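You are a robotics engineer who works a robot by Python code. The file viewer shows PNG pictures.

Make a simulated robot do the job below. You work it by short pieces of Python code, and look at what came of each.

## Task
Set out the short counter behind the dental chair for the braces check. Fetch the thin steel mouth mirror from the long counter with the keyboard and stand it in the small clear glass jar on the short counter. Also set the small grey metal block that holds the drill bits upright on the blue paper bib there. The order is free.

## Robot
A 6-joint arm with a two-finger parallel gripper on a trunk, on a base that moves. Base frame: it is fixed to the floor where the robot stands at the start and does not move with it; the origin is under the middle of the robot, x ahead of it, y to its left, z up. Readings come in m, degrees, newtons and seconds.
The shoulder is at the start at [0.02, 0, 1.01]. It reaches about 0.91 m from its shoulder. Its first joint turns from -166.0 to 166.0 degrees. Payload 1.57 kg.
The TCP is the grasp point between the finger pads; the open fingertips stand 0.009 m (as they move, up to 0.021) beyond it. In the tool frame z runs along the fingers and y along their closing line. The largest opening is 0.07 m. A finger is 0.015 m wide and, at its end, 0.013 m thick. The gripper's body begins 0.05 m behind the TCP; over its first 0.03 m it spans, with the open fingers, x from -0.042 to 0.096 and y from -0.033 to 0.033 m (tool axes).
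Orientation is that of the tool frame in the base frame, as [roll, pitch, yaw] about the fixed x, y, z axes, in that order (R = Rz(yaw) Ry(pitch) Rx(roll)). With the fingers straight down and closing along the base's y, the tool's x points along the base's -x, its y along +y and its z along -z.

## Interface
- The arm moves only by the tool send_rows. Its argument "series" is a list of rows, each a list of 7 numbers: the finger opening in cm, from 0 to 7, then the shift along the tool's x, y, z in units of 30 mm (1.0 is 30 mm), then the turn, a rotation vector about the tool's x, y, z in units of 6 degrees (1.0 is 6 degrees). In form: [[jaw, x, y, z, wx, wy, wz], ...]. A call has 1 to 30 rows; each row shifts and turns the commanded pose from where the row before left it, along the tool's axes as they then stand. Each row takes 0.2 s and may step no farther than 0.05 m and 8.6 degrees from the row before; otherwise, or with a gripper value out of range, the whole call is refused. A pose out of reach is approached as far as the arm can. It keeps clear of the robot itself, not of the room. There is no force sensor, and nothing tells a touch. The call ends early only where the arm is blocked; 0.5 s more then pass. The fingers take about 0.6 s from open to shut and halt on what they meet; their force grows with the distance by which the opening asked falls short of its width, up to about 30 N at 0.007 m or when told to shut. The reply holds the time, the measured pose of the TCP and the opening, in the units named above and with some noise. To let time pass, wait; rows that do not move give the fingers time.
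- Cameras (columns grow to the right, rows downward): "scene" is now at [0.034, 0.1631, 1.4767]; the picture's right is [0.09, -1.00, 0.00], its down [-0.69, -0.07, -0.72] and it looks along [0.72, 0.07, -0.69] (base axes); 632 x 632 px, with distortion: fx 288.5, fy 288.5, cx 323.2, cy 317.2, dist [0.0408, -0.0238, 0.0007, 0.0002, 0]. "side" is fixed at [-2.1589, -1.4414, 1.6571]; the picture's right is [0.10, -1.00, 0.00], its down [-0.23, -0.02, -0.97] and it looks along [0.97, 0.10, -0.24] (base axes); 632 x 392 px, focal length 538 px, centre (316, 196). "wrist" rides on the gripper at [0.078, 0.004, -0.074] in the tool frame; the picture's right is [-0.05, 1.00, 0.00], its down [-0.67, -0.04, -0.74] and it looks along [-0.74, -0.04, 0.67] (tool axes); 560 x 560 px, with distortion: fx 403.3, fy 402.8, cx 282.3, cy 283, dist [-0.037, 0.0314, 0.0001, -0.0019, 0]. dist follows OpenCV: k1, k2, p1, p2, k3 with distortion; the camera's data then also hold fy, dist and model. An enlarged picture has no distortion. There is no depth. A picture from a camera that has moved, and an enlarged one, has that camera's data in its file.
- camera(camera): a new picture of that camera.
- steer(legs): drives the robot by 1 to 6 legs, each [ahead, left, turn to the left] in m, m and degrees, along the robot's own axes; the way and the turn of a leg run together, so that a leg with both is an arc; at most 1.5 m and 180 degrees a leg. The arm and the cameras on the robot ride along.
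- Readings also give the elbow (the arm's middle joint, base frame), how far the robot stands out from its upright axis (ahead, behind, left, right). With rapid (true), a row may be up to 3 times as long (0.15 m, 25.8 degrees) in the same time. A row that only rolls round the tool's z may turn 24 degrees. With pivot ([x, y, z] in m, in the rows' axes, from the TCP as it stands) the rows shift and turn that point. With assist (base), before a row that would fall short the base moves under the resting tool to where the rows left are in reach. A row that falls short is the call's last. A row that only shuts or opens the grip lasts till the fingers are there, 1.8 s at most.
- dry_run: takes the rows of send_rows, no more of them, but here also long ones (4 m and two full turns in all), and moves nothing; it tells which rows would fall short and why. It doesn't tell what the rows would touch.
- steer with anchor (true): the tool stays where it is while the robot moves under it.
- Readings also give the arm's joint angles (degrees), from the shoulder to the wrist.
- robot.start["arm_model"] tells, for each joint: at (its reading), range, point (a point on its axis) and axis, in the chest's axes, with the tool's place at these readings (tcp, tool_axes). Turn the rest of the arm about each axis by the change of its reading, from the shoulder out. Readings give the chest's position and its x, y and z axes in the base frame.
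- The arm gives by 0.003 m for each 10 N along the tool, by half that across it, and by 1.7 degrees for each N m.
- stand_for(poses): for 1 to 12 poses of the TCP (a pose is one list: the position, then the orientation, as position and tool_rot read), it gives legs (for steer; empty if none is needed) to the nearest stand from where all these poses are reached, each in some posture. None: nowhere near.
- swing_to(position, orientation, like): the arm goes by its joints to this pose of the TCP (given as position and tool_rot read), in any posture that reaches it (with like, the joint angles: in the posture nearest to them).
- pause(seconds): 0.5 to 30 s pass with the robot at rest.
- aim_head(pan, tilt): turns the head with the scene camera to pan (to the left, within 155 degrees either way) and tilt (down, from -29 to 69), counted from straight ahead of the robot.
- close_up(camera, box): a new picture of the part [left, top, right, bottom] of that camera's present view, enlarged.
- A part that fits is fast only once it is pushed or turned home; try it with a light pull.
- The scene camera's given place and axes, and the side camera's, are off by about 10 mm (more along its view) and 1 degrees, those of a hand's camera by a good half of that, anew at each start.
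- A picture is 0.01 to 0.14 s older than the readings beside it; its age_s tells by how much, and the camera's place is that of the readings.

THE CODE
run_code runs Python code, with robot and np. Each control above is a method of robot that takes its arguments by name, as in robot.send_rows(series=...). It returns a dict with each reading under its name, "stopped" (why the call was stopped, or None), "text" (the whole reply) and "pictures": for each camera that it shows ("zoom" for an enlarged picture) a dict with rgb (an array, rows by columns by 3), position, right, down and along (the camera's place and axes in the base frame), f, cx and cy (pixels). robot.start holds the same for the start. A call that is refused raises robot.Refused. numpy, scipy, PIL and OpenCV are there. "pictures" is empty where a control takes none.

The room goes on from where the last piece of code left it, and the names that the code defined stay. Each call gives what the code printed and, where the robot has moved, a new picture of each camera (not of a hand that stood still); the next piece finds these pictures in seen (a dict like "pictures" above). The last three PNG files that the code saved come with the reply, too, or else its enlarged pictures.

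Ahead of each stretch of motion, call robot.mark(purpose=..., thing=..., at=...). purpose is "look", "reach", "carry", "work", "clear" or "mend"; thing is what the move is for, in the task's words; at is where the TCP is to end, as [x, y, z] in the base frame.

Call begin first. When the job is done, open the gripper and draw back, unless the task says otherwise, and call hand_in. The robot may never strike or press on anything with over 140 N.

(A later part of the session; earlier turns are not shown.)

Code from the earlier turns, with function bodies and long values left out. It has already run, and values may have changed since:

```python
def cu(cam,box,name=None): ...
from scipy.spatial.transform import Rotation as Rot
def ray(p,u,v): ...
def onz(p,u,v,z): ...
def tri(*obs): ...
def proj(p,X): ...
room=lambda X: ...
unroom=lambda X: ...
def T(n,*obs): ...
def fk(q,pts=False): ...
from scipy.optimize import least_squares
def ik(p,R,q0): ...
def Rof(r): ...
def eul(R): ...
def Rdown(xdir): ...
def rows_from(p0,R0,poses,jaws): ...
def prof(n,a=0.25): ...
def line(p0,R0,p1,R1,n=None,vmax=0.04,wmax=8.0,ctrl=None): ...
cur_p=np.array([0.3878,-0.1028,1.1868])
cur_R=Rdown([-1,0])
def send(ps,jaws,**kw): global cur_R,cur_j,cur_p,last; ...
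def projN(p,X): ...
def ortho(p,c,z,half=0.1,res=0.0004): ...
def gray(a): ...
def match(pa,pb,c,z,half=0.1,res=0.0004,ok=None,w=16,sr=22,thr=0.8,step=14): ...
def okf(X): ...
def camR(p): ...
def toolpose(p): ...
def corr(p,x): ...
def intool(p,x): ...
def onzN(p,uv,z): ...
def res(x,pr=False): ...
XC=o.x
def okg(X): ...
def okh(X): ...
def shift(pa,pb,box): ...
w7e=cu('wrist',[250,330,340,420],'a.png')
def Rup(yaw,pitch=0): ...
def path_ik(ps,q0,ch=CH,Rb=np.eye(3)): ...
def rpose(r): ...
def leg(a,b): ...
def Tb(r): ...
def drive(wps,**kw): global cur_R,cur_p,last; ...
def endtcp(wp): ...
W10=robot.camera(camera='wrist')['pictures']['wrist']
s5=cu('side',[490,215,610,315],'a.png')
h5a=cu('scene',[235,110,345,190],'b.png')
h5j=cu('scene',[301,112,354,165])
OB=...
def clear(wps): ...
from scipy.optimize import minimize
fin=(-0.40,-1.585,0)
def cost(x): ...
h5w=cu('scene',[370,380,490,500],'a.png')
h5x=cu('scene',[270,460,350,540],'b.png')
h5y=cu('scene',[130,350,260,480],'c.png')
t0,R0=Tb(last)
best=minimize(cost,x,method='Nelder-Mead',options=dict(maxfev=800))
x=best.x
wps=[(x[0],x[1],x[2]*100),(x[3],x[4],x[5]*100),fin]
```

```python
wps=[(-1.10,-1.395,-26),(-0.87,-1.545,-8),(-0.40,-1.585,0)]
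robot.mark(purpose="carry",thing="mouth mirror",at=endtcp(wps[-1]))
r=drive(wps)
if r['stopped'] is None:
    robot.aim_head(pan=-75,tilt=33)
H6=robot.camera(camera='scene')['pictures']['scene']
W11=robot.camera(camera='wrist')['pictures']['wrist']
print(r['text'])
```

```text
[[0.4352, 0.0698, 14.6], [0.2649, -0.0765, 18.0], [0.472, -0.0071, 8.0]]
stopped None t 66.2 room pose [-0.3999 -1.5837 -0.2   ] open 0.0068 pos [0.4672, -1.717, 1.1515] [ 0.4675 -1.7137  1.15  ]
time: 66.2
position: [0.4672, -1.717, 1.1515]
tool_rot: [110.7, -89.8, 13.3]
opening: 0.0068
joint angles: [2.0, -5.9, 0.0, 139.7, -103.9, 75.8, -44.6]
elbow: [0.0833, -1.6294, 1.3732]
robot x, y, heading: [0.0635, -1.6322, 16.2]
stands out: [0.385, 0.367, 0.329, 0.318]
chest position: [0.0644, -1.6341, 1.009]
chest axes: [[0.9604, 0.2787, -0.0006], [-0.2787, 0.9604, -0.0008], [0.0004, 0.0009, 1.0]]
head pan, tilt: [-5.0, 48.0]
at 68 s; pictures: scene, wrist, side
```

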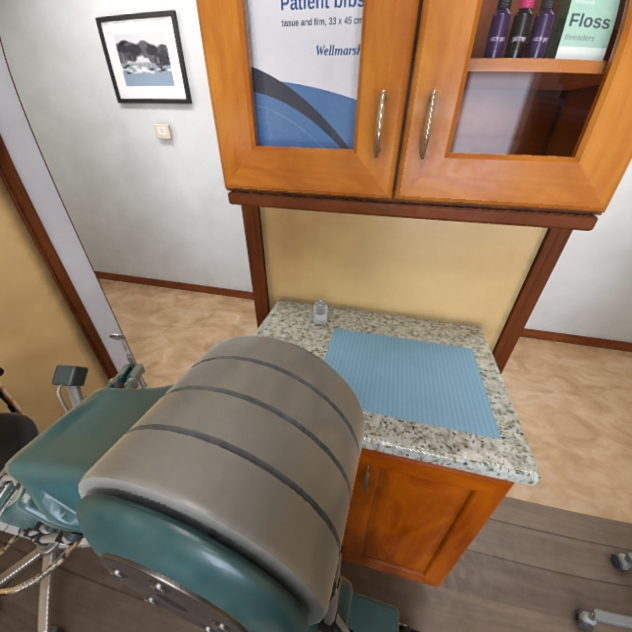

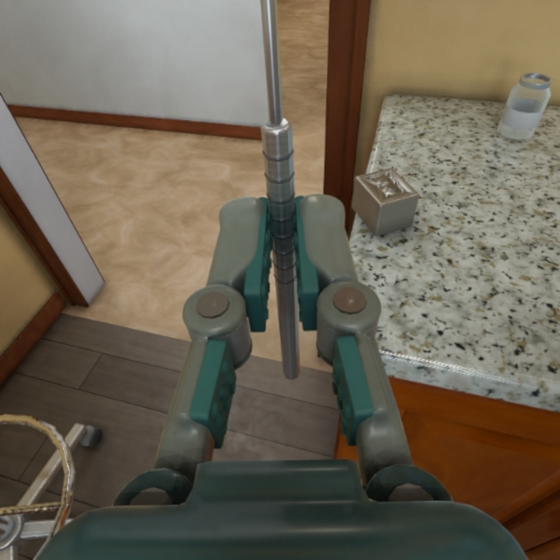

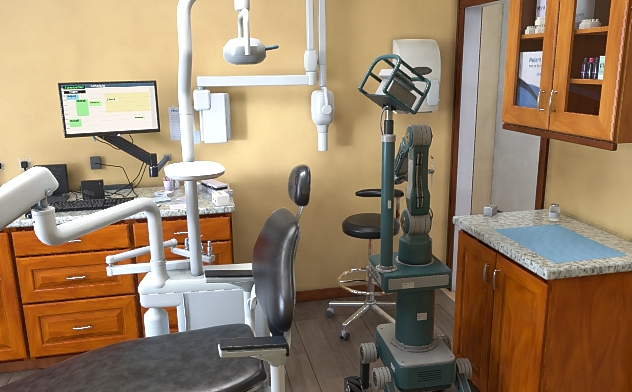

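```python
h6j=cu('scene',[294,286,347,339],'a.png')
w11j=cu('wrist',[465,55,560,150],'b.png')
w11b=cu('wrist',[338,153,433,248],'c.png')
```

```text
at 68 s; pictures: a.png, b.png, c.png
```

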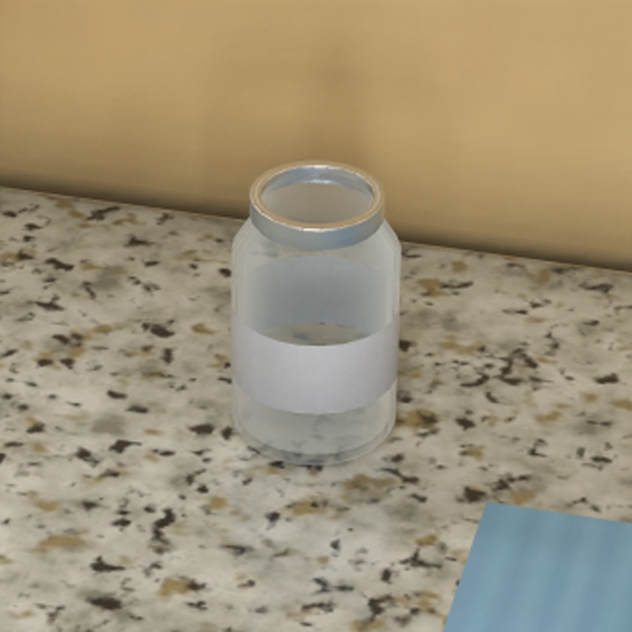

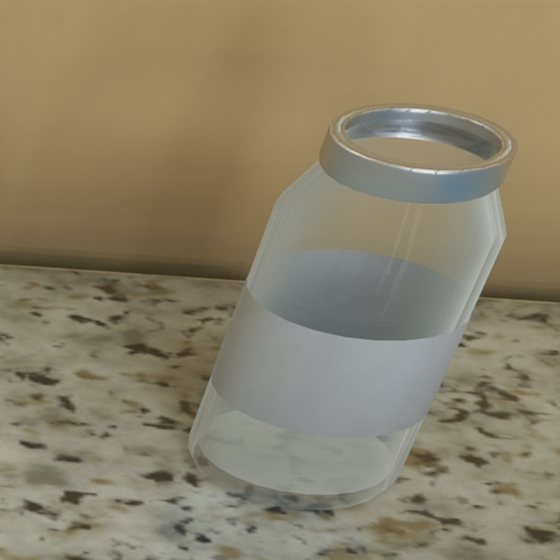

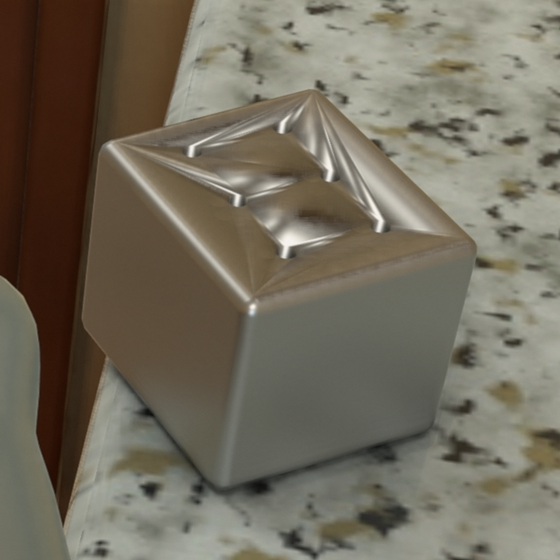

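```python
wj=corr(w11j,XC);wb=corr(w11b,XC)
JT=T('rim',(h6j,317,195),(wj,420,137))
JB=T('bottom',(h6j,315,422),(wj,295,462))
print('wrist only bottom',room(onz(wj,295,462,0.913)),'scene only',room(onz(h6j,315,422,0.914)))
T('rim3',(h6j,317,195),(wj,420,137),(h5j,*proj(h5j,tri((h5a,533,196),(h6j,317,195))[0])))
d=np.linalg.norm(JT-h6j['position']);print('rim outer',(385-250)*d/h6j['f'],'inner',(374-261)*d/h6j['f'],'body',(400-232)*d/h6j['f'])
B0=[onz(wb,*uv,0.913) for uv in ((82,328),(221,492),(433,430))];print([room(b) for b in B0],np.linalg.norm(B0[0]-B0[1]),np.linalg.norm(B0[2]-B0[1]))
for z in (0.955,0.96,0.965):
    Bt=[onz(wb,*uv,z) for uv in ((102,143),(252,306),(479,246),(313,89))];print(z,[room(b).round(4) for b in Bt],[round(np.linalg.norm(Bt[i]-Bt[i-1]),4) for i in range(4)])
# mirror tip in the tool frame
it=intool(w7e,XC);o_,d_=ray(it,259,283)
for z in (0.0165,0.0175,0.0185): print('tip',o_+d_*(z-o_[2])/d_[2])
it=intool(W11,XC);o_,d_=ray(it,276,126);print('neck',o_+d_*(0.0175-o_[2])/d_[2])
pt,Rt=toolpose(W10)
def onplane(p,uv,P,n):
    o_,d_=ray(p,*uv);return o_+d_*((P-o_)@n)/(d_@n)
for n_,uv in dict(tip=(376,346),grip=(387,234),neck=(392,185),bend=(398,137),top=(384,107),ftip=(398,234)).items(): print(n_,Rt.T@(onplane(s5,uv,pt,Rt[:,1])-pt))
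```

```text
rim base [ 0.4675 -2.317   0.9965] room [-0.2057 -2.3548  0.9965] [0.0052, 0.0052]
bottom base [ 0.466  -2.3122  0.9206] room [-0.2058 -2.3497  0.9206] [0.0056, 0.0056]
wrist only bottom [-0.2091 -2.3532  0.913 ] scene only [-0.1995 -2.3686  0.914 ]
rim3 base [ 0.4683 -2.3217  0.9967] room [-0.2062 -2.3594  0.9967] [0.004, 0.007, 0.0045]
rim outer 0.038840357451046637 inner 0.032510817718283486 body 0.048334667050191384
[array([-0.0078, -2.1187,  0.913 ]), array([-0.0436, -2.0743,  0.913 ]), array([-0.0812, -2.1027,  0.913 ])] 0.057119500608444805 0.04717262444809359
0.955 [array([-0.0076, -2.1237,  0.955 ]), array([-0.0436, -2.078 ,  0.955 ]), array([-0.0816, -2.1058,  0.955 ]), array([-0.0453, -2.152 ,  0.955 ])] [np.float64(0.0472), np.float64(0.0582), np.float64(0.0471), np.float64(0.0587)]
0.96 [array([-0.0086, -2.1161,  0.96  ]), array([-0.0439, -2.0713,  0.96  ]), array([-0.0812, -2.0986,  0.96  ]), array([-0.0456, -2.1439,  0.96  ])] [np.float64(0.0463), np.float64(0.0571), np.float64(0.0462), np.float64(0.0576)]
0.965 [array([-0.0096, -2.1086,  0.965 ]), array([-0.0442, -2.0646,  0.965 ]), array([-0.0808, -2.0914,  0.965 ]), array([-0.0459, -2.1358,  0.965 ])] [np.float64(0.0454), np.float64(0.056), np.float64(0.0453), np.float64(0.0565)]
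tip [-0.0784 -0.0004  0.0165]
tip [-0.0802 -0.0005  0.0175]
tip [-0.082  -0.0005  0.0185]
neck [0.0292 0.0002 0.0175]
tip [-0.0787 -0.      0.0305]
grip [-0.002   0.      0.0291]
neck [ 0.031  -0.      0.0285]
bend [0.063  0.     0.0287]
top [0.082  0.     0.0185]
ftip [-0.0014  0.      0.0355]
at 68 s; pictures: none, as the robot has not moved
```

```python
TIP=np.array([-0.080,-0.0005,0.0175])
J=unroom([-0.209,-2.353,0.995])
Ri=Rup(-100+16.4,11)
fw=Ri[:,2].copy();fw[2]=0;fw/=np.linalg.norm(fw)
def tcp_for(tip): return np.array(tip)-Ri@TIP
pa=tcp_for(J+[0,0,0.03]+fw*0.002)
CHn=np.array(last['chest position']);Rb=np.array(last['chest axes']).T
ps=line(cur_p,cur_R,pa,Ri,vmax=0.04,ctrl=(cur_p+pa)/2+[0,0,0.025])
o_=path_ik(ps,np.array(last['joint angles']),CHn,Rb)
for (p,R),(q,e) in list(zip(ps,o_))[::2]: print(room(p).round(3),q.round(0),round(e,4))
rows=rows_from(cur_p,cur_R,ps,[0]*len(ps));d=robot.dry_run(series=rows)['text'];print(len(rows),d)
if 'every row is in reach' in d:
    robot.mark(purpose="carry",thing="mouth mirror",at=[float(x) for x in tcp_for(J+[0,0,-0.068]-fw*0.009)])
    r=send(ps,0)
    W12=robot.camera(camera='wrist')['pictures']['wrist']
    w12=cu('wrist',[200,300,380,480],'a.png')
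    s12=cu('side',[505,150,610,240],'b.png')
```

```text
[-0.036 -1.779  1.15 ] [   2.   -5.    0.  140. -104.   76.  -44.] 0.0
[-0.045 -1.807  1.15 ] [   7.   -6.    0.  140. -106.   73.  -43.] 0.0
[-0.062 -1.863  1.15 ] [  18.   -5.    0.  139. -112.   66.  -42.] 0.0
[-0.084 -1.936  1.148] [  31.   -3.    0.  135. -119.   59.  -40.] 0.0
[-0.106 -2.01   1.145] [  43.    2.    0.  130. -124.   52.  -37.] 0.0
[-0.128 -2.083  1.14 ] [  51.    9.    0.  121. -128.   47.  -37.] 0.0
[-0.15  -2.156  1.133] [  58.   17.    0.  111. -128.   42.  -38.] 0.0
[-0.172 -2.229  1.125] [  64.   25.    0.   99. -126.   37.  -43.] 0.0
[-0.193 -2.297  1.115] [  68.   34.    0.   85. -119.   33.  -51.] 0.0
[-0.205 -2.339  1.109] [  70.   40.    0.   75. -112.   31.  -59.] 0.0
[-0.21  -2.353  1.107] [  70.   43.    0.   71. -109.   31.  -62.] 0.0
21 every row is in reach
stopped None t 73.2 pos [0.464, -2.3198, 1.1089] cmd [ 0.4634 -2.3164  1.1069] rot [-179.2, -79.1, -84.2] cmd [180.  -79.  -83.6] open 0.0068 q [70.7, 42.3, 0.0, 70.7, -109.2, 30.1, -62.0]
at 73 s; pictures: scene, wrist, side, a.png, b.png
```

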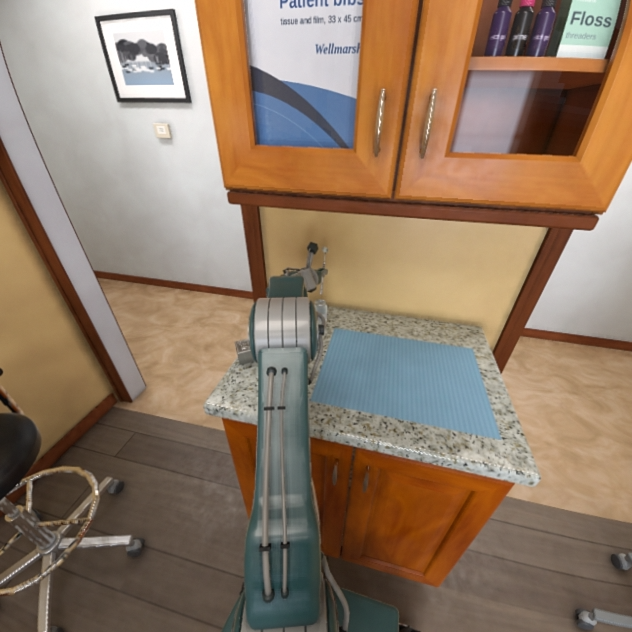

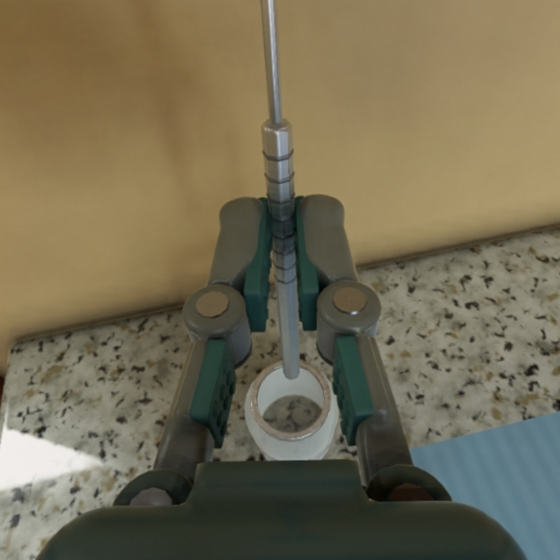

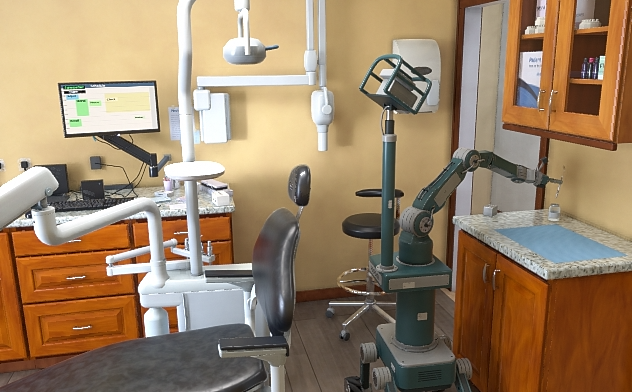

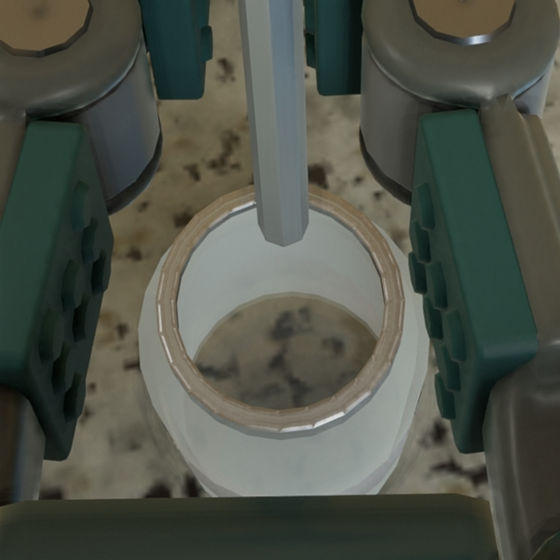

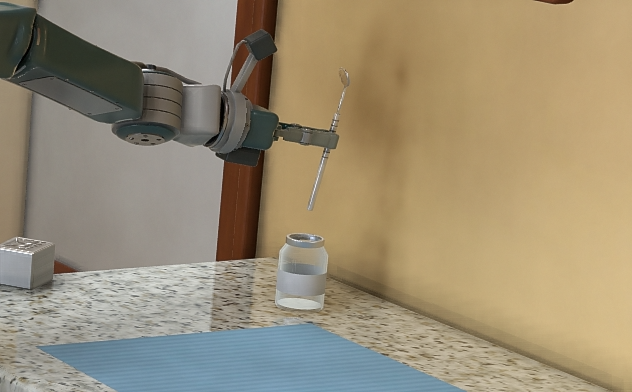

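```python
w12c=corr(w12,XC)
pt,Rt=toolpose(w12);tipw=pt+Rt@TIP
J2=T('rim',(wj,420,137),(w12c,281,307))
print('rim outer dia',(406-157)*np.linalg.norm(J2-w12c['position'])/w12['f']*((J2-w12c['position'])@w12c['along'])/np.linalg.norm(J2-w12c['position']))
sd=np.cross([0,0,1],fw)
print('tip',tipw,'tip-rim fwd,side,up',(tipw-J2)@fw,(tipw-J2)@sd,(tipw-J2)[2],'cmd-meas',cur_p-pt)
s12b=cu('side',[535,180,580,225],'a.png')
h12=cu('scene',[296,265,349,318],'b.png')
a_=onplane(s12,(310,210),J2,s12['along']);b_=onplane(s12,(305,237),J2,s12['along']);c_=onplane(s12,(300,304),J2,s12['along'])
print('side: tip-rim right',(a_-b_)@s12['right'],'up',-(a_-b_)@s12['down'],'pred',(tipw-J2)@s12['right'],-(tipw-J2)@s12['down'],'rim-floor',(b_-c_)[2])
print(proj(s12,tipw),proj(s12,J2))
```

```text
rim base [ 0.4663 -2.3219  0.99  ] room [-0.2082 -2.3591  0.99  ] [0.0009, 0.0009]
rim outer dia 0.04036633863907874
tip [ 0.4654 -2.322   1.0277] tip-rim fwd,side,up -1.1608353856740479e-05 -0.0009236553702549016 0.03777437285007745 cmd-meas [-0.0011  0.0037 -0.0027]
side: tip-rim right 0.005568369253685842 up 0.030061839745578692 pred 6.670387558020659e-08 0.036491270774949965 rim-floor 0.07249119024701789
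[288.1498 215.0237] [284.3033 247.745 ]
at 73 s; pictures: a.png, b.png
```

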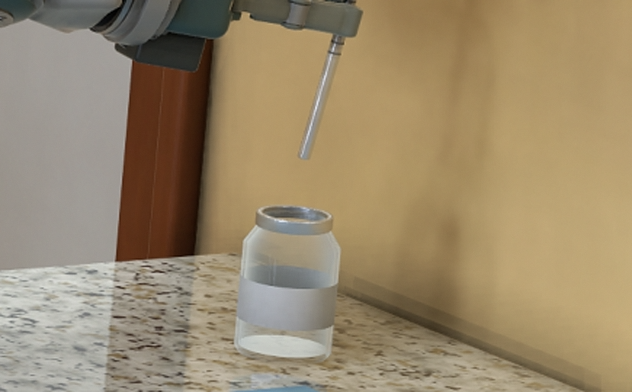

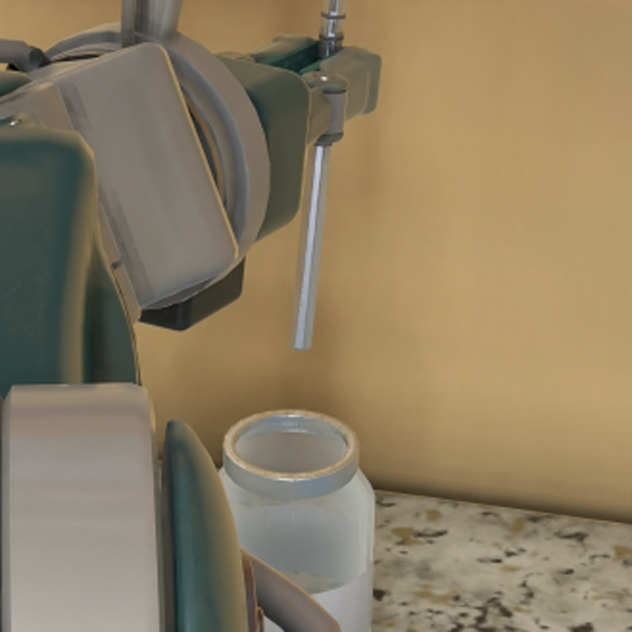

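```python
def relsolve(obs,P):
    # P: believed place of the first point; returns second minus first
    def f(d):
        return np.concatenate([((proj(p,P+d)-proj(p,P))-(np.array(b)-a))*np.linalg.norm(P-p['position'])/p['f'] for p,a,b in obs])
    o=least_squares(f,np.zeros(3),x_scale=0.01);return o.x,o.fun
d,e=relsolve([(s12b,(303,158),(295,213)),(h12,(302,346),(291,443)),(w12c,(284,224),(281,307))],tipw)
print(d@fw,d@sd,d[2],e)
J3=tipw+d;print(J3,room(J3))
d2,e=relsolve([(s12b,(303,158),(295,213)),(h12,(302,346),(291,443))],tipw);print(d2@fw,d2@sd,d2[2],e)
print('inner floor',relsolve([(s12b,(295,213),(283,345)),(wj,(420,137),(298,450))],J3))
```

```text
-0.0014182819809079037 0.0019685955676718497 -0.031886330382744146 [-0.0012 -0.0002  0.0008  0.0004 -0.0003 -0.0013]
[ 0.4672 -2.3204  0.9958] [-0.2069 -2.3579  0.9958]
0.0004478240175940907 0.003724014307397696 -0.03262915857962428 [-0.0001  0.0001  0.0001 -0.0002]
inner floor (array([-0.0007, -0.001 , -0.0759]), array([ 0.0002, -0.0004, -0.    ,  0.0004]))
at 73 s; pictures: none, as the robot has not moved
```

```python
J3=tipw+fw*(-0.001)+sd*0.0025+[0,0,-0.032]
goal=J3-fw*0.009+[0,0,-0.067]
p1=cur_p+(goal-tipw)
ps=line(cur_p,cur_R,p1,Ri,n=9)
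r=send(ps,0)
W13=robot.camera(camera='wrist')['pictures']['wrist']
pt,Rt=toolpose(W13);t13=pt+Rt@TIP-J3;print(t13@fw,t13@sd,t13[2])
s13=cu('side',[530,183,585,228],'a.png')
h13=cu('scene',[296,275,349,328],'b.png')
```

```text
stopped None t 75.4 pos [0.4642, -2.3099, 1.0107] cmd [ 0.4647 -2.3062  1.0079] rot [-179.2, -79.1, -84.2] cmd [180.  -79.  -83.6] open 0.0068 q [70.0, 47.9, 0.0, 77.4, -125.1, 36.3, -42.6]
-0.010307836749818826 0.0002873382634503412 -0.06656554221900013
at 75 s; pictures: scene, wrist, side, a.png, b.png
```

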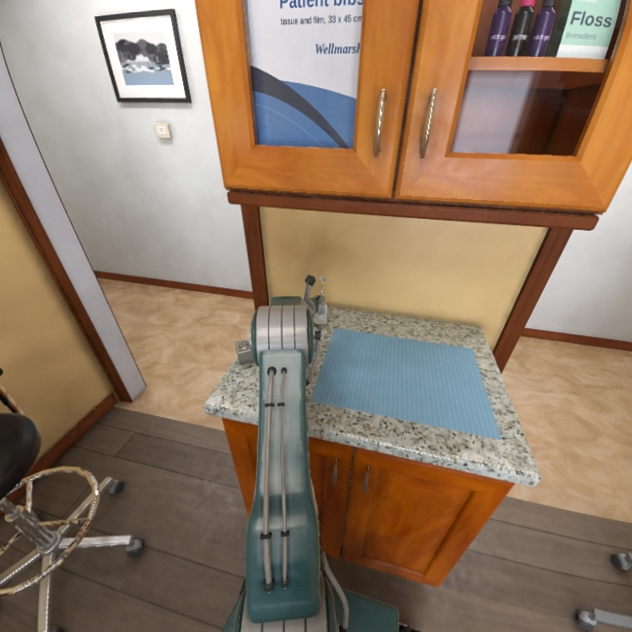

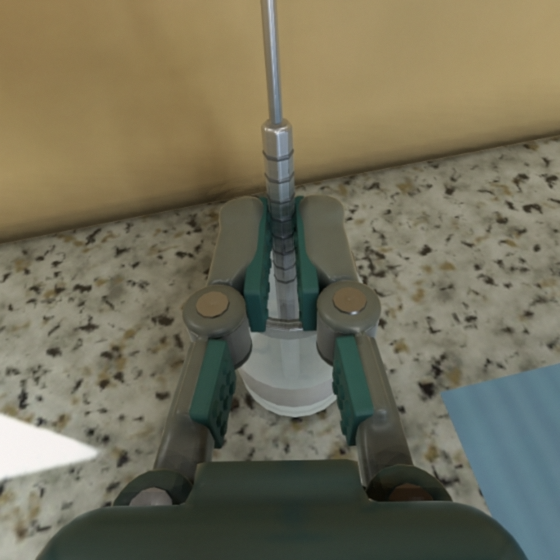

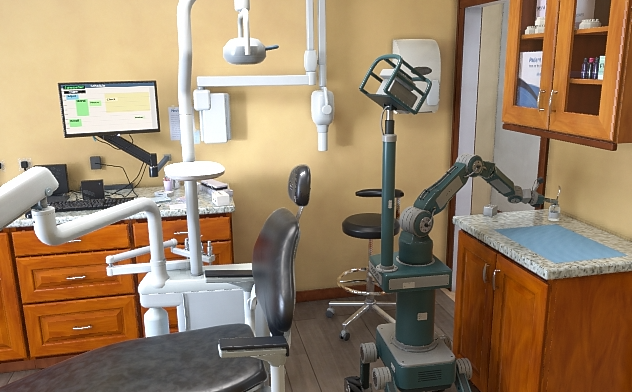

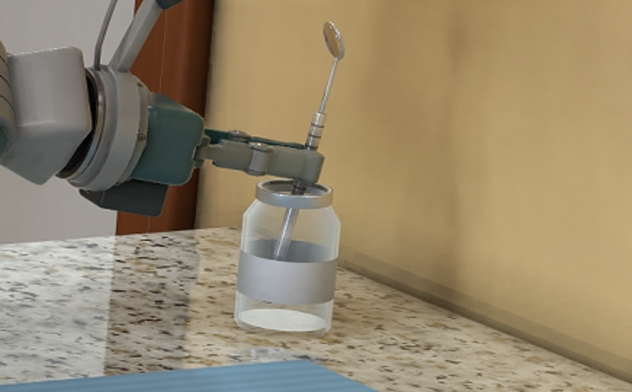

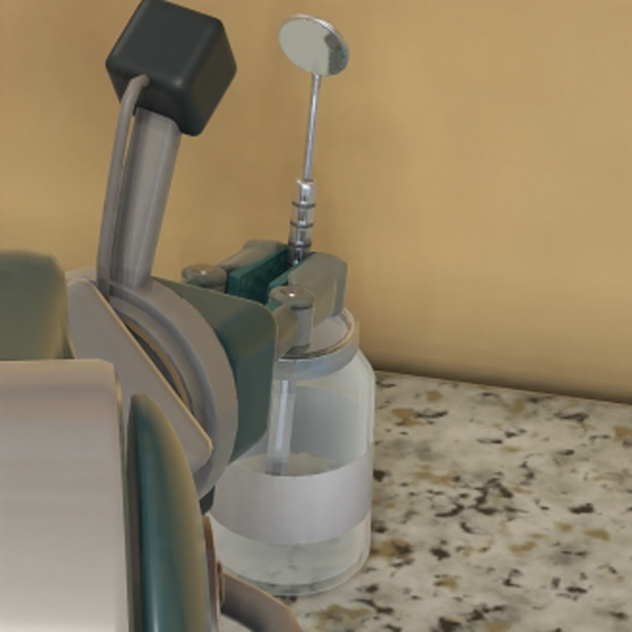

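```python
pb=cur_p-fw*0.07+[0,0,0.03]
robot.mark(purpose="clear",thing="mouth mirror",at=[float(x) for x in pb])
ps=[(cur_p.copy(),Ri)]*3+line(cur_p,cur_R,pb,Ri,n=5)
r=send(ps,[1.4,2.6,2.6,2.6,2.8,3.2,3.6,4.0])
s14=cu('side',[530,183,585,228],'a.png')
h14=cu('scene',[296,275,349,328],'b.png')
```

```text
stopped None t 77.8 pos [0.4573, -2.2402, 1.0386] cmd [ 0.4569 -2.2366  1.0379] rot [179.7, -79.0, -83.3] cmd [180.  -79.  -83.6] open 0.0399 q [66.5, 37.2, 0.0, 92.2, -124.9, 41.0, -40.2]
at 78 s; pictures: scene, wrist, side, a.png, b.png
```

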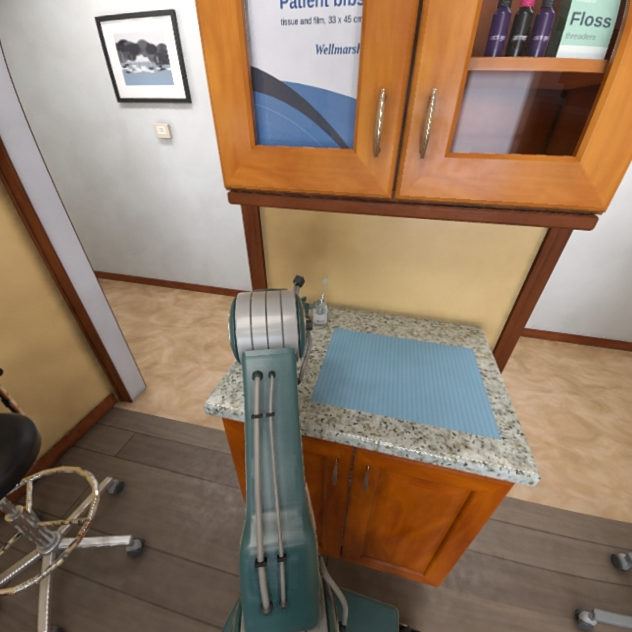

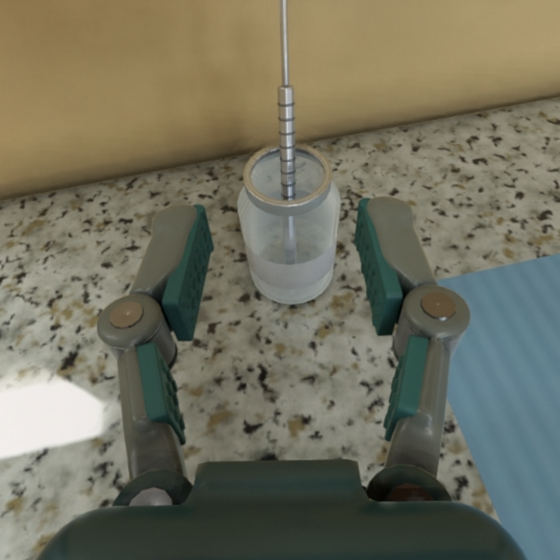

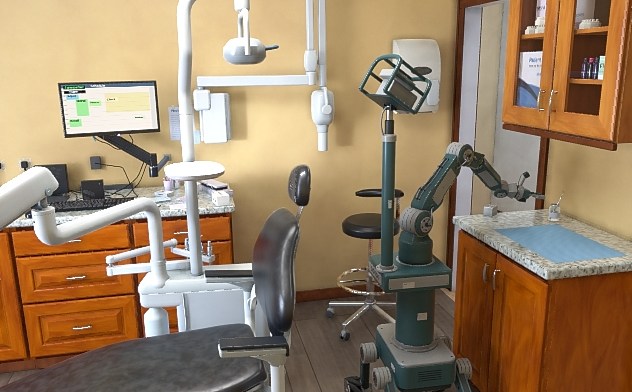

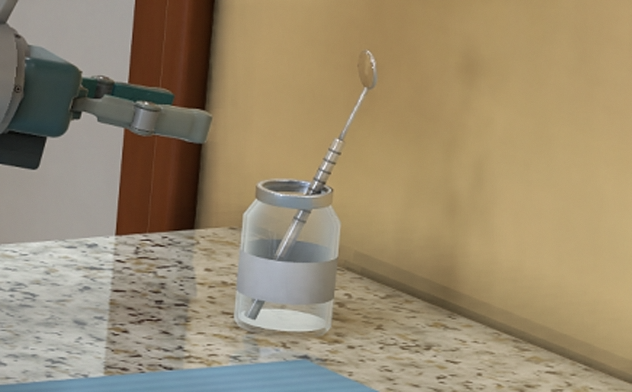

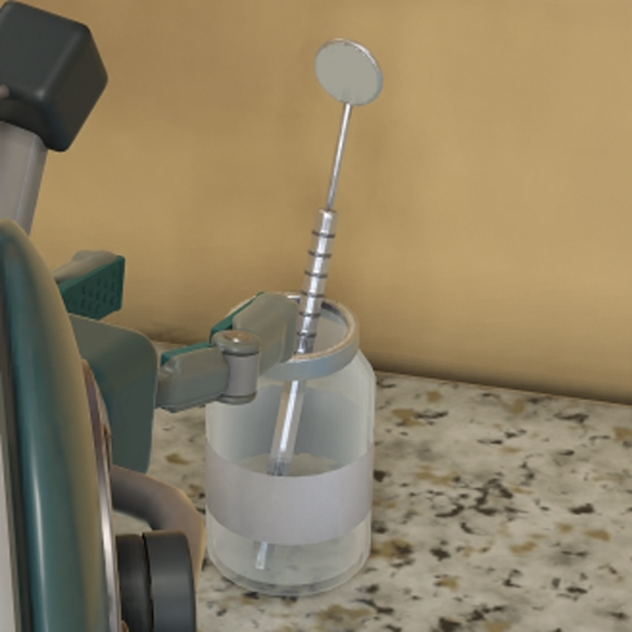

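```python
BC=unroom([-0.0446,-2.114,0]);ang=np.radians(127.5+16.4)
Rk=Rdown([np.cos(ang),np.sin(ang)])
pk=np.array([BC[0],BC[1],1.015])
ps=line(cur_p,cur_R,pk,Rk,wmax=8.3,ctrl=(cur_p+pk)/2+[0,0,0.05])
CHn=np.array(last['chest position']);Rb=np.array(last['chest axes']).T
o_=path_ik(ps,np.array(last['joint angles']),CHn,Rb)
MH=J3+fw*0.035+[0,0,0.07]
for (p,R),(q,e) in list(zip(ps,o_))[::2]:
    pts=np.array([p+R@v for v in ([0.096,0,-0.06],[0,0.05,0],[0,-0.05,0],[0,0,0.02],[-0.045,0,-0.05],[0,0,-0.19])])
    print(room(p).round(3),q.round(0),round(e,4),'min z',pts[:,2].min().round(3),'max z',pts[:,2].max().round(3),'to jar axis',np.linalg.norm((pts-J3)[:,:2],axis=1).min().round(3))
rows=rows_from(cur_p,cur_R,ps,[7]*len(ps));d=robot.dry_run(series=rows)['text'];print(len(rows),d)
```

```text
[-0.192 -2.274  1.038] [  66.   37.    0.   93. -124.   42.  -40.] 0.0 min z 1.004 max z 1.144 to jar axis 0.066
[-0.187 -2.268  1.041] [  64.   37.    0.   91. -116.   43.  -43.] 0.0 min z 1.008 max z 1.148 to jar axis 0.073
[-0.176 -2.256  1.045] [  61.   37.    0.   88. -101.   47.  -47.] 0.0 min z 1.017 max z 1.153 to jar axis 0.088
[-0.16  -2.239  1.05 ] [ 58.  38.   0.  82. -83.  54. -50.] 0.0 min z 1.03 max z 1.157 to jar axis 0.11
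[-0.144 -2.221  1.052] [ 56.  40.   0.  75. -67.  62. -50.] 0.0 min z 1.033 max z 1.157 to jar axis 0.134
[-0.127 -2.203  1.052] [ 55.  42.   0.  67. -54.  70. -47.] 0.0 min z 1.031 max z 1.172 to jar axis 0.149
[-0.111 -2.185  1.05 ] [ 54.  44.   0.  60. -43.  77. -42.] 0.0 min z 1.028 max z 1.192 to jar axis 0.163
[-0.094 -2.168  1.045] [ 55.  45.   0.  55. -32.  83. -34.] 0.0 min z 1.025 max z 1.207 to jar axis 0.179
[-0.078 -2.15   1.037] [ 55.  46.   0.  54. -21.  85. -24.] 0.0 min z 1.019 max z 1.214 to jar axis 0.198
[-0.062 -2.133  1.028] [ 56.  44.   0.  56. -11.  82. -15.] 0.0 min z 1.008 max z 1.214 to jar axis 0.219
[-0.051 -2.121  1.02 ] [57. 42.  0. 60. -4. 79. -8.] 0.0 min z 1.0 max z 1.209 to jar axis 0.236
[-0.045 -2.115  1.016] [57. 41.  0. 62. -1. 76. -5.] 0.0 min z 0.996 max z 1.206 to jar axis 0.245
24 every row is in reach
at 78 s; pictures: scene, wrist, side
```

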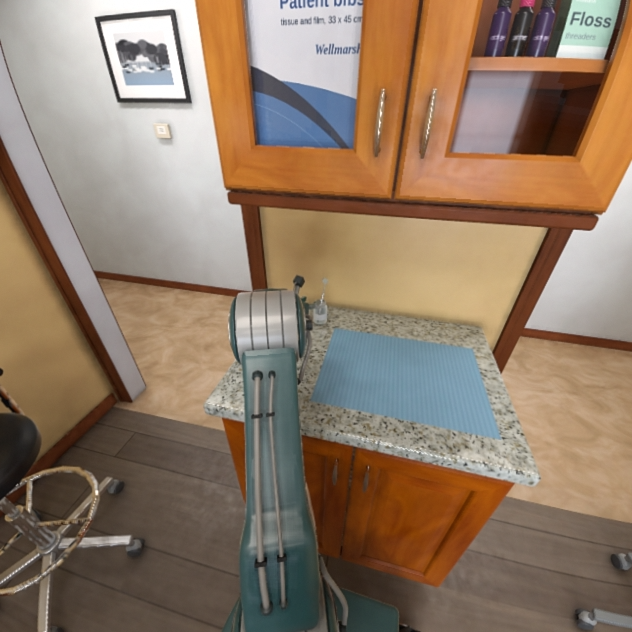

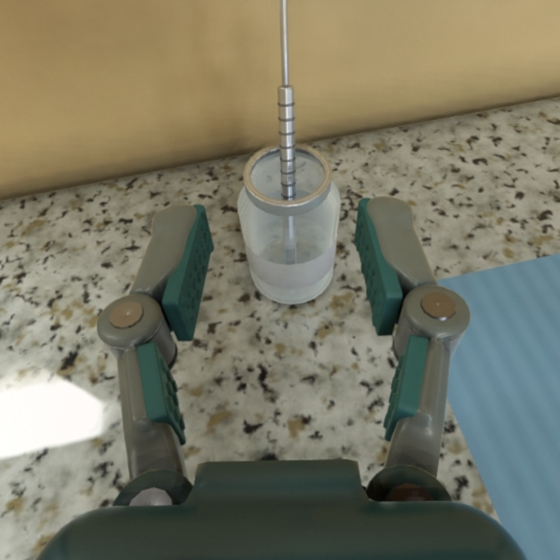

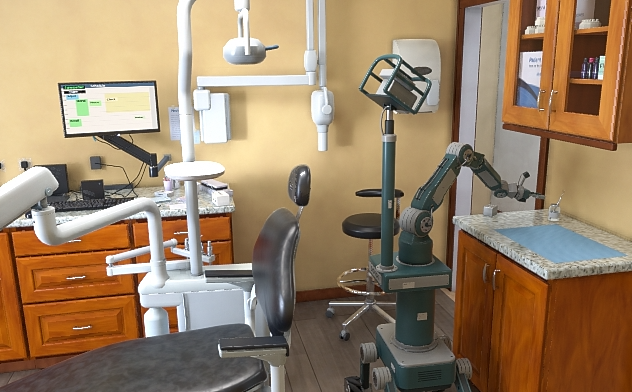

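```python
robot.mark(purpose="reach",thing="small grey metal block",at=[float(BC[0]),float(BC[1]),0.942])
pk=np.array([BC[0],BC[1],1.005])
ps=line(cur_p,cur_R,pk,Rk,wmax=8.3,ctrl=(cur_p+pk)/2+[0,0,0.055])
r=send(ps,list(np.minimum(7,np.linspace(4,9,len(ps)))))
W15=robot.camera(camera='wrist')['pictures']['wrist']
w15=cu('wrist',[160,20,410,270],'a.png')
s15=cu('side',[462,180,522,228],'b.png')
```

```text
stopped None t 82.9 pos [0.5551, -2.0441, 1.0074] cmd [ 0.5541 -2.0406  1.005 ] rot [-179.9, -0.5, 144.1] cmd [180.    0.  143.9] open 0.0688 q [57.5, 42.0, 0.0, 62.7, -0.2, 75.6, -5.3]
at 83 s; pictures: scene, wrist, side, a.png, b.png
```

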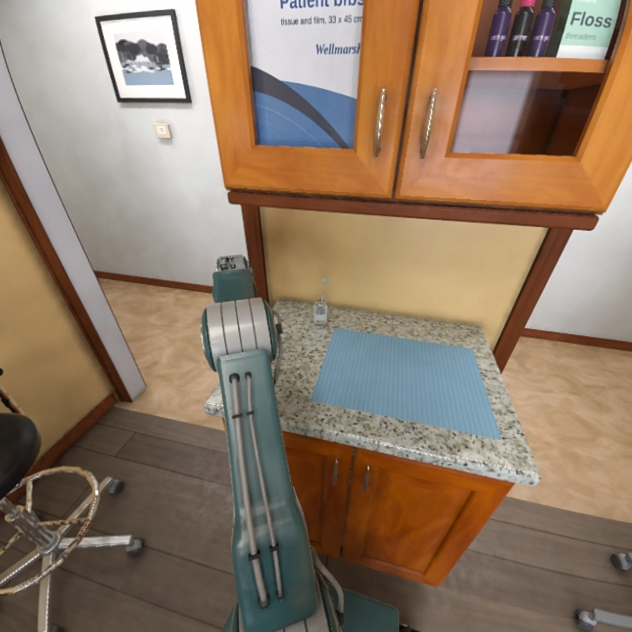

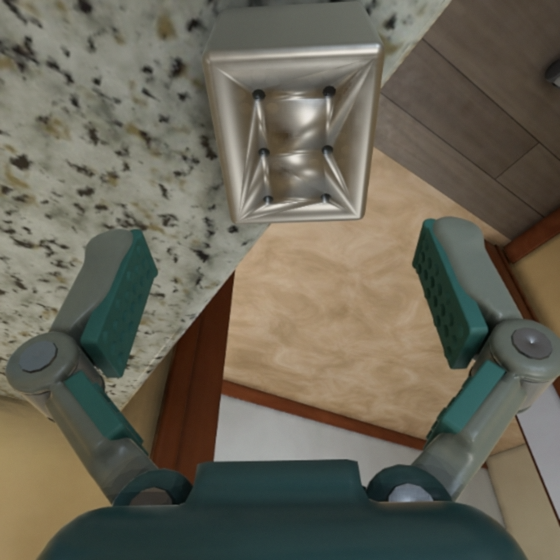

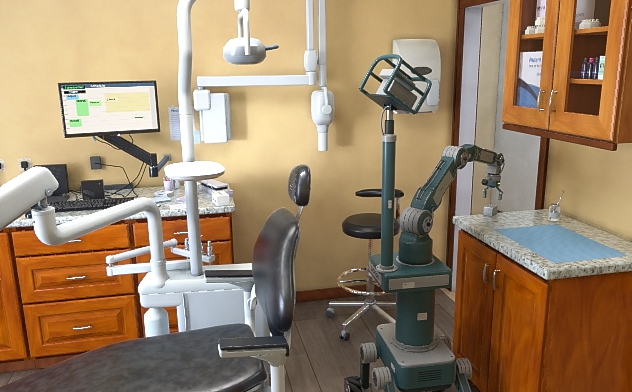

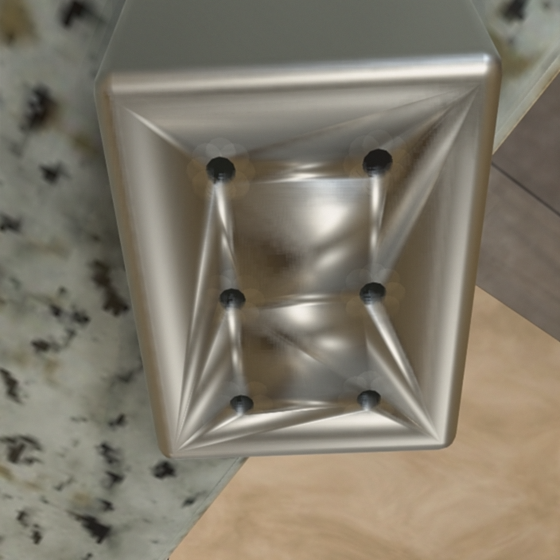

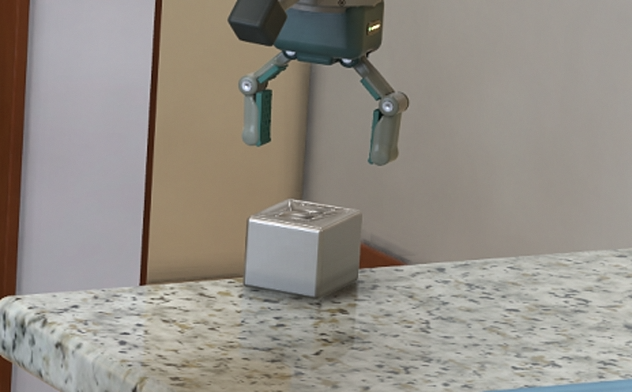

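```python
w15c=corr(w15,XC)
prs=[((220,169),(382,227)),((377,161),(288,252)),((232,298),(331,177)),((372,292),(238,201)),((241,404),(284,129)),((369,399),(192,151))]
Hs=np.array([tri((w15c,*a_),(wb,*b_))[0] for a_,b_ in prs]);print(Hs,[tri((w15c,*a_),(wb,*b_))[1] for a_,b_ in prs])
zt=Hs[:,2].mean()
pt,Rt=toolpose(w15)
Hh=np.array([onz(w15c,*a_,zt) for a_,b_ in prs]);Cb=Hh.mean(0)
la=(Hh[0]+Hh[1]-Hh[4]-Hh[5]);print('centre',Cb,'rel tool',Rt.T@(Cb-pt),'long axis',np.degrees(np.arctan2(la[1],la[0])),eul(Rt))
Cn=np.array([onz(w15c,*uv,zt-0.001) for uv in ((94,80),(502,58),(456,449),(162,459))]);print(Cn.mean(0),[round(np.linalg.norm(Cn[i]-Cn[i-1]),4) for i in range(4)])
print('bib',[room(onz(H6,*uv,0.914)).round(3) for uv in ((335,327),(474,350),(500,438),(311,401))])
print('bib via wrist',room(onz(corr(W13,XC),440,391,0.914)))
```

```text
[[ 0.5324 -2.0342  0.9592]
 [ 0.544  -2.0183  0.9593]
 [ 0.5469 -2.0448  0.959 ]
 [ 0.5587 -2.029   0.9589]
 [ 0.5613 -2.0556  0.9589]
 [ 0.5732 -2.0396  0.9591]] [[0.0, 0.0], [0.0, 0.0], [0.0001, 0.0001], [0.0002, 0.0002], [0.0, 0.0], [0.0002, 0.0002]]
centre [ 0.5526 -2.0369  0.9591] rel tool [0.006  0.0045 0.0472] long axis 143.72675595188954 [-179.9644   -0.2691  144.0414]
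[ 0.553  -2.0369  0.9581] [np.float64(0.0574), np.float64(0.0479), np.float64(0.0577), np.float64(0.0485)]
bib [array([-0.258, -2.348,  0.914]), array([-0.706, -2.338,  0.914]), array([-0.71 , -2.021,  0.914]), array([-0.273, -2.01 ,  0.914])]
bib via wrist [-0.2676 -2.3328  0.914 ]
at 83 s; pictures: none, as the robot has not moved
```

```python
goal=np.array([0.5528,-2.0369,0.947])
p1=cur_p+(goal-pt)
ps=line(cur_p,cur_R,p1,Rk,n=6,ctrl=[p1[0],p1[1],0.985])
ps+=[ps[-1]]*4
r=send(ps,[7]*7+[0,0,0])
W16=robot.camera(camera='wrist')['pictures']['wrist'];print(toolpose(W16)[0])
s16=cu('side',[462,180,522,228],'b.png')
```

```text
stopped None t 85.3 pos [0.5515, -2.0359, 0.9498] cmd [ 0.5518 -2.0333  0.9458] rot [-179.6, -0.1, 143.8] cmd [180.    0.  143.9] open 0.0498 q [57.1, 42.9, 0.0, 70.4, -0.3, 66.7, -4.5]
[ 0.5502 -2.037   0.9492]
at 85 s; pictures: scene, wrist, side, b.png
```

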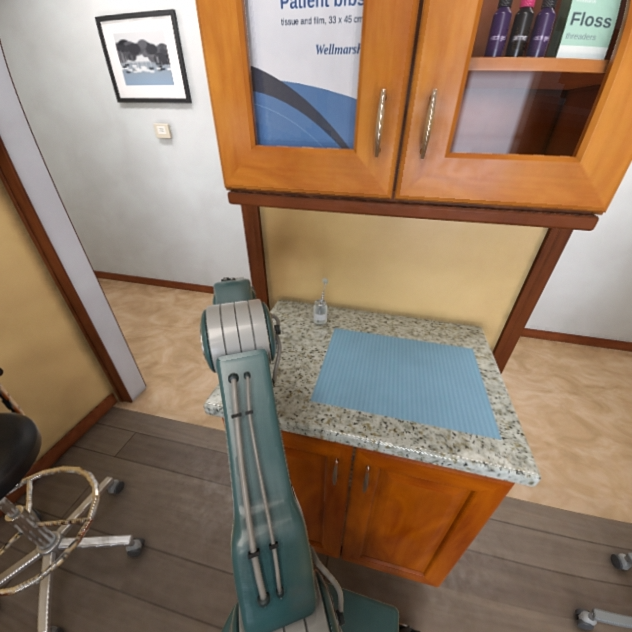

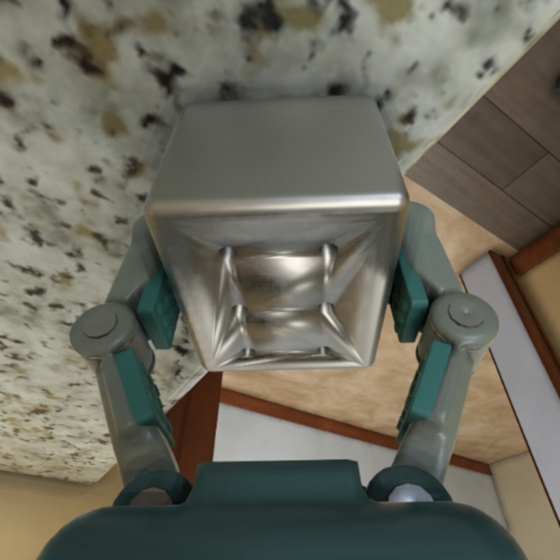

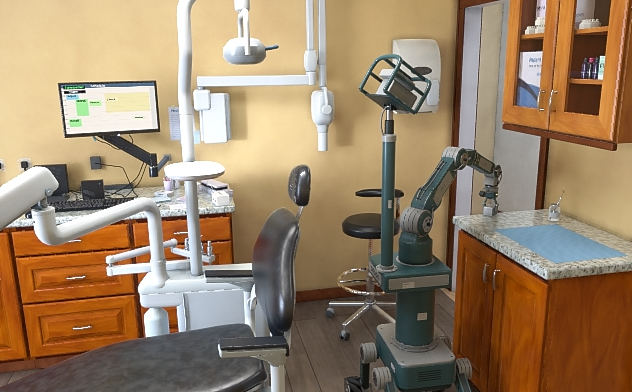

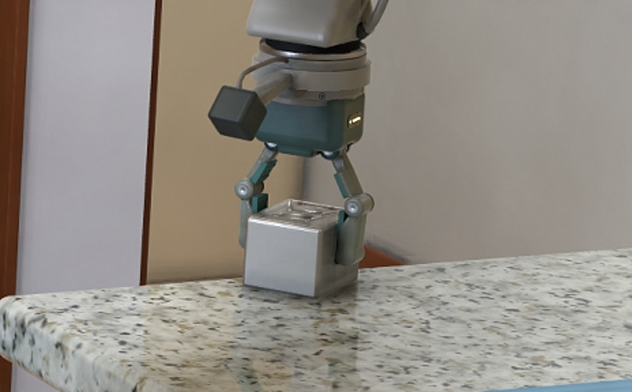

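```python
PB=unroom([-0.47,-2.175,0.9462]);a2=np.radians(90+16.4);Rp=Rdown([np.cos(a2),np.sin(a2)])
robot.mark(purpose="carry",thing="small grey metal block",at=[float(PB[0]),float(PB[1]),0.95])
p0=cur_p.copy();n=20;ss=prof(n,0.35);w=Rot.from_matrix(cur_R.T@Rp).as_rotvec()
ps=[(p0+[0,0,0.005],cur_R),(p0+[0,0,0.014],cur_R)]
for i,s_ in enumerate(ss):
    t=(i+1)/n
    p=p0+(PB-p0)*s_;p[2]=0.9462+0.014+0.032*np.sin(np.pi*t)**0.7 if t<1 else 0.9602
    ps.append((p,cur_R@Rot.from_rotvec(w*s_).as_matrix()))
ps+=[(PB+[0,0,dz],Rp) for dz in (0.008,0.004,0.0015,0)]
rows=rows_from(cur_p,cur_R,ps,[0]*len(ps));d=robot.dry_run(series=rows)['text'];print(len(rows),d,np.abs(rows).max(0))
if 'every row is in reach' in d:
    r=send(ps,0)
    W17=robot.camera(camera='wrist')['pictures']['wrist'];print(toolpose(W17)[0],eul(toolpose(W17)[1]))
    s17=cu('side',[510,195,590,255],'b.png')
```

```text
26 every row is in reach [0.     0.3662 1.102  0.3058 0.     0.     0.4808]
stopped None t 91.3 pos [0.1635, -2.2231, 0.9505] cmd [ 0.1632 -2.2192  0.9462] rot [-179.8, 0.1, 106.6] cmd [180.    0.  106.4] open 0.0498 q [98.5, 39.2, 0.0, 76.9, -0.2, 63.7, -8.8]
[ 0.1631 -2.2239  0.9498] [-179.8193    0.2204  106.465 ]
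at 91 s; pictures: scene, wrist, side, b.png
```

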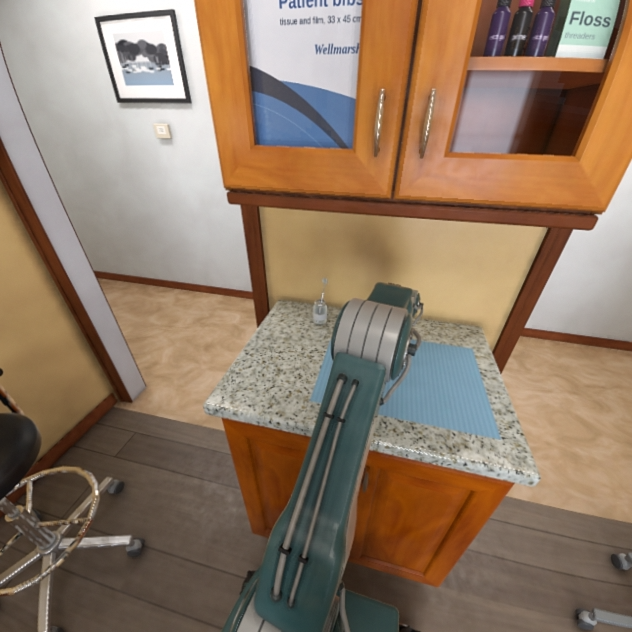

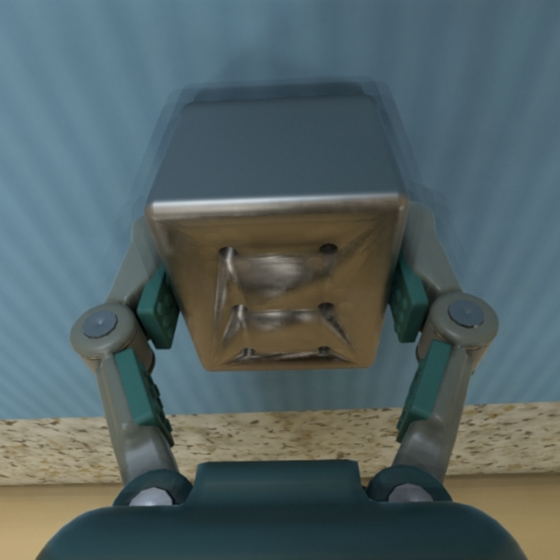

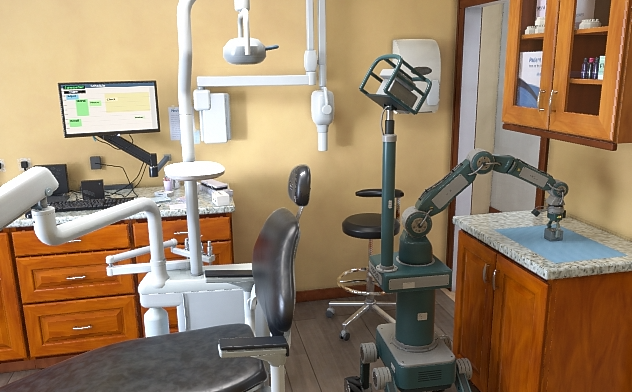

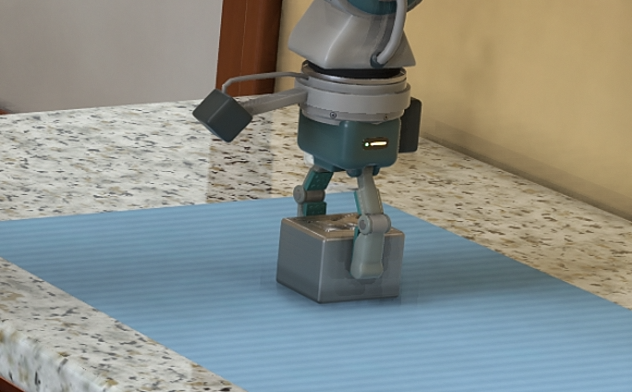

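```python
pe=unroom([-0.45,-2.0,1.07])
robot.mark(purpose="clear",thing="small grey metal block",at=[float(x) for x in pe])
pd=cur_p+[0,0,-0.001]
ps=[(pd,Rp)]*4+line(pd,Rp,pe,Rp,n=10,ctrl=[pd[0],pd[1],1.06])
r=send(ps,[0]+[7]*13)
s18=cu('side',[510,180,600,255],'a.png')
s19=cu('side',[530,183,585,228],'b.png')
s20=cu('side',[0,140,440,392],'c.png')
```

```text
stopped None t 94.9 pos [0.1335, -2.0474, 1.0736] cmd [ 0.133  -2.0457  1.07  ] rot [-179.8, 0.1, 106.6] cmd [180.    0.  106.4] open 0.0696 q [99.3, 5.8, 0.0, 106.5, -0.2, 67.6, -9.6]
at 95 s; pictures: scene, wrist, side, a.png, b.png, c.png
```

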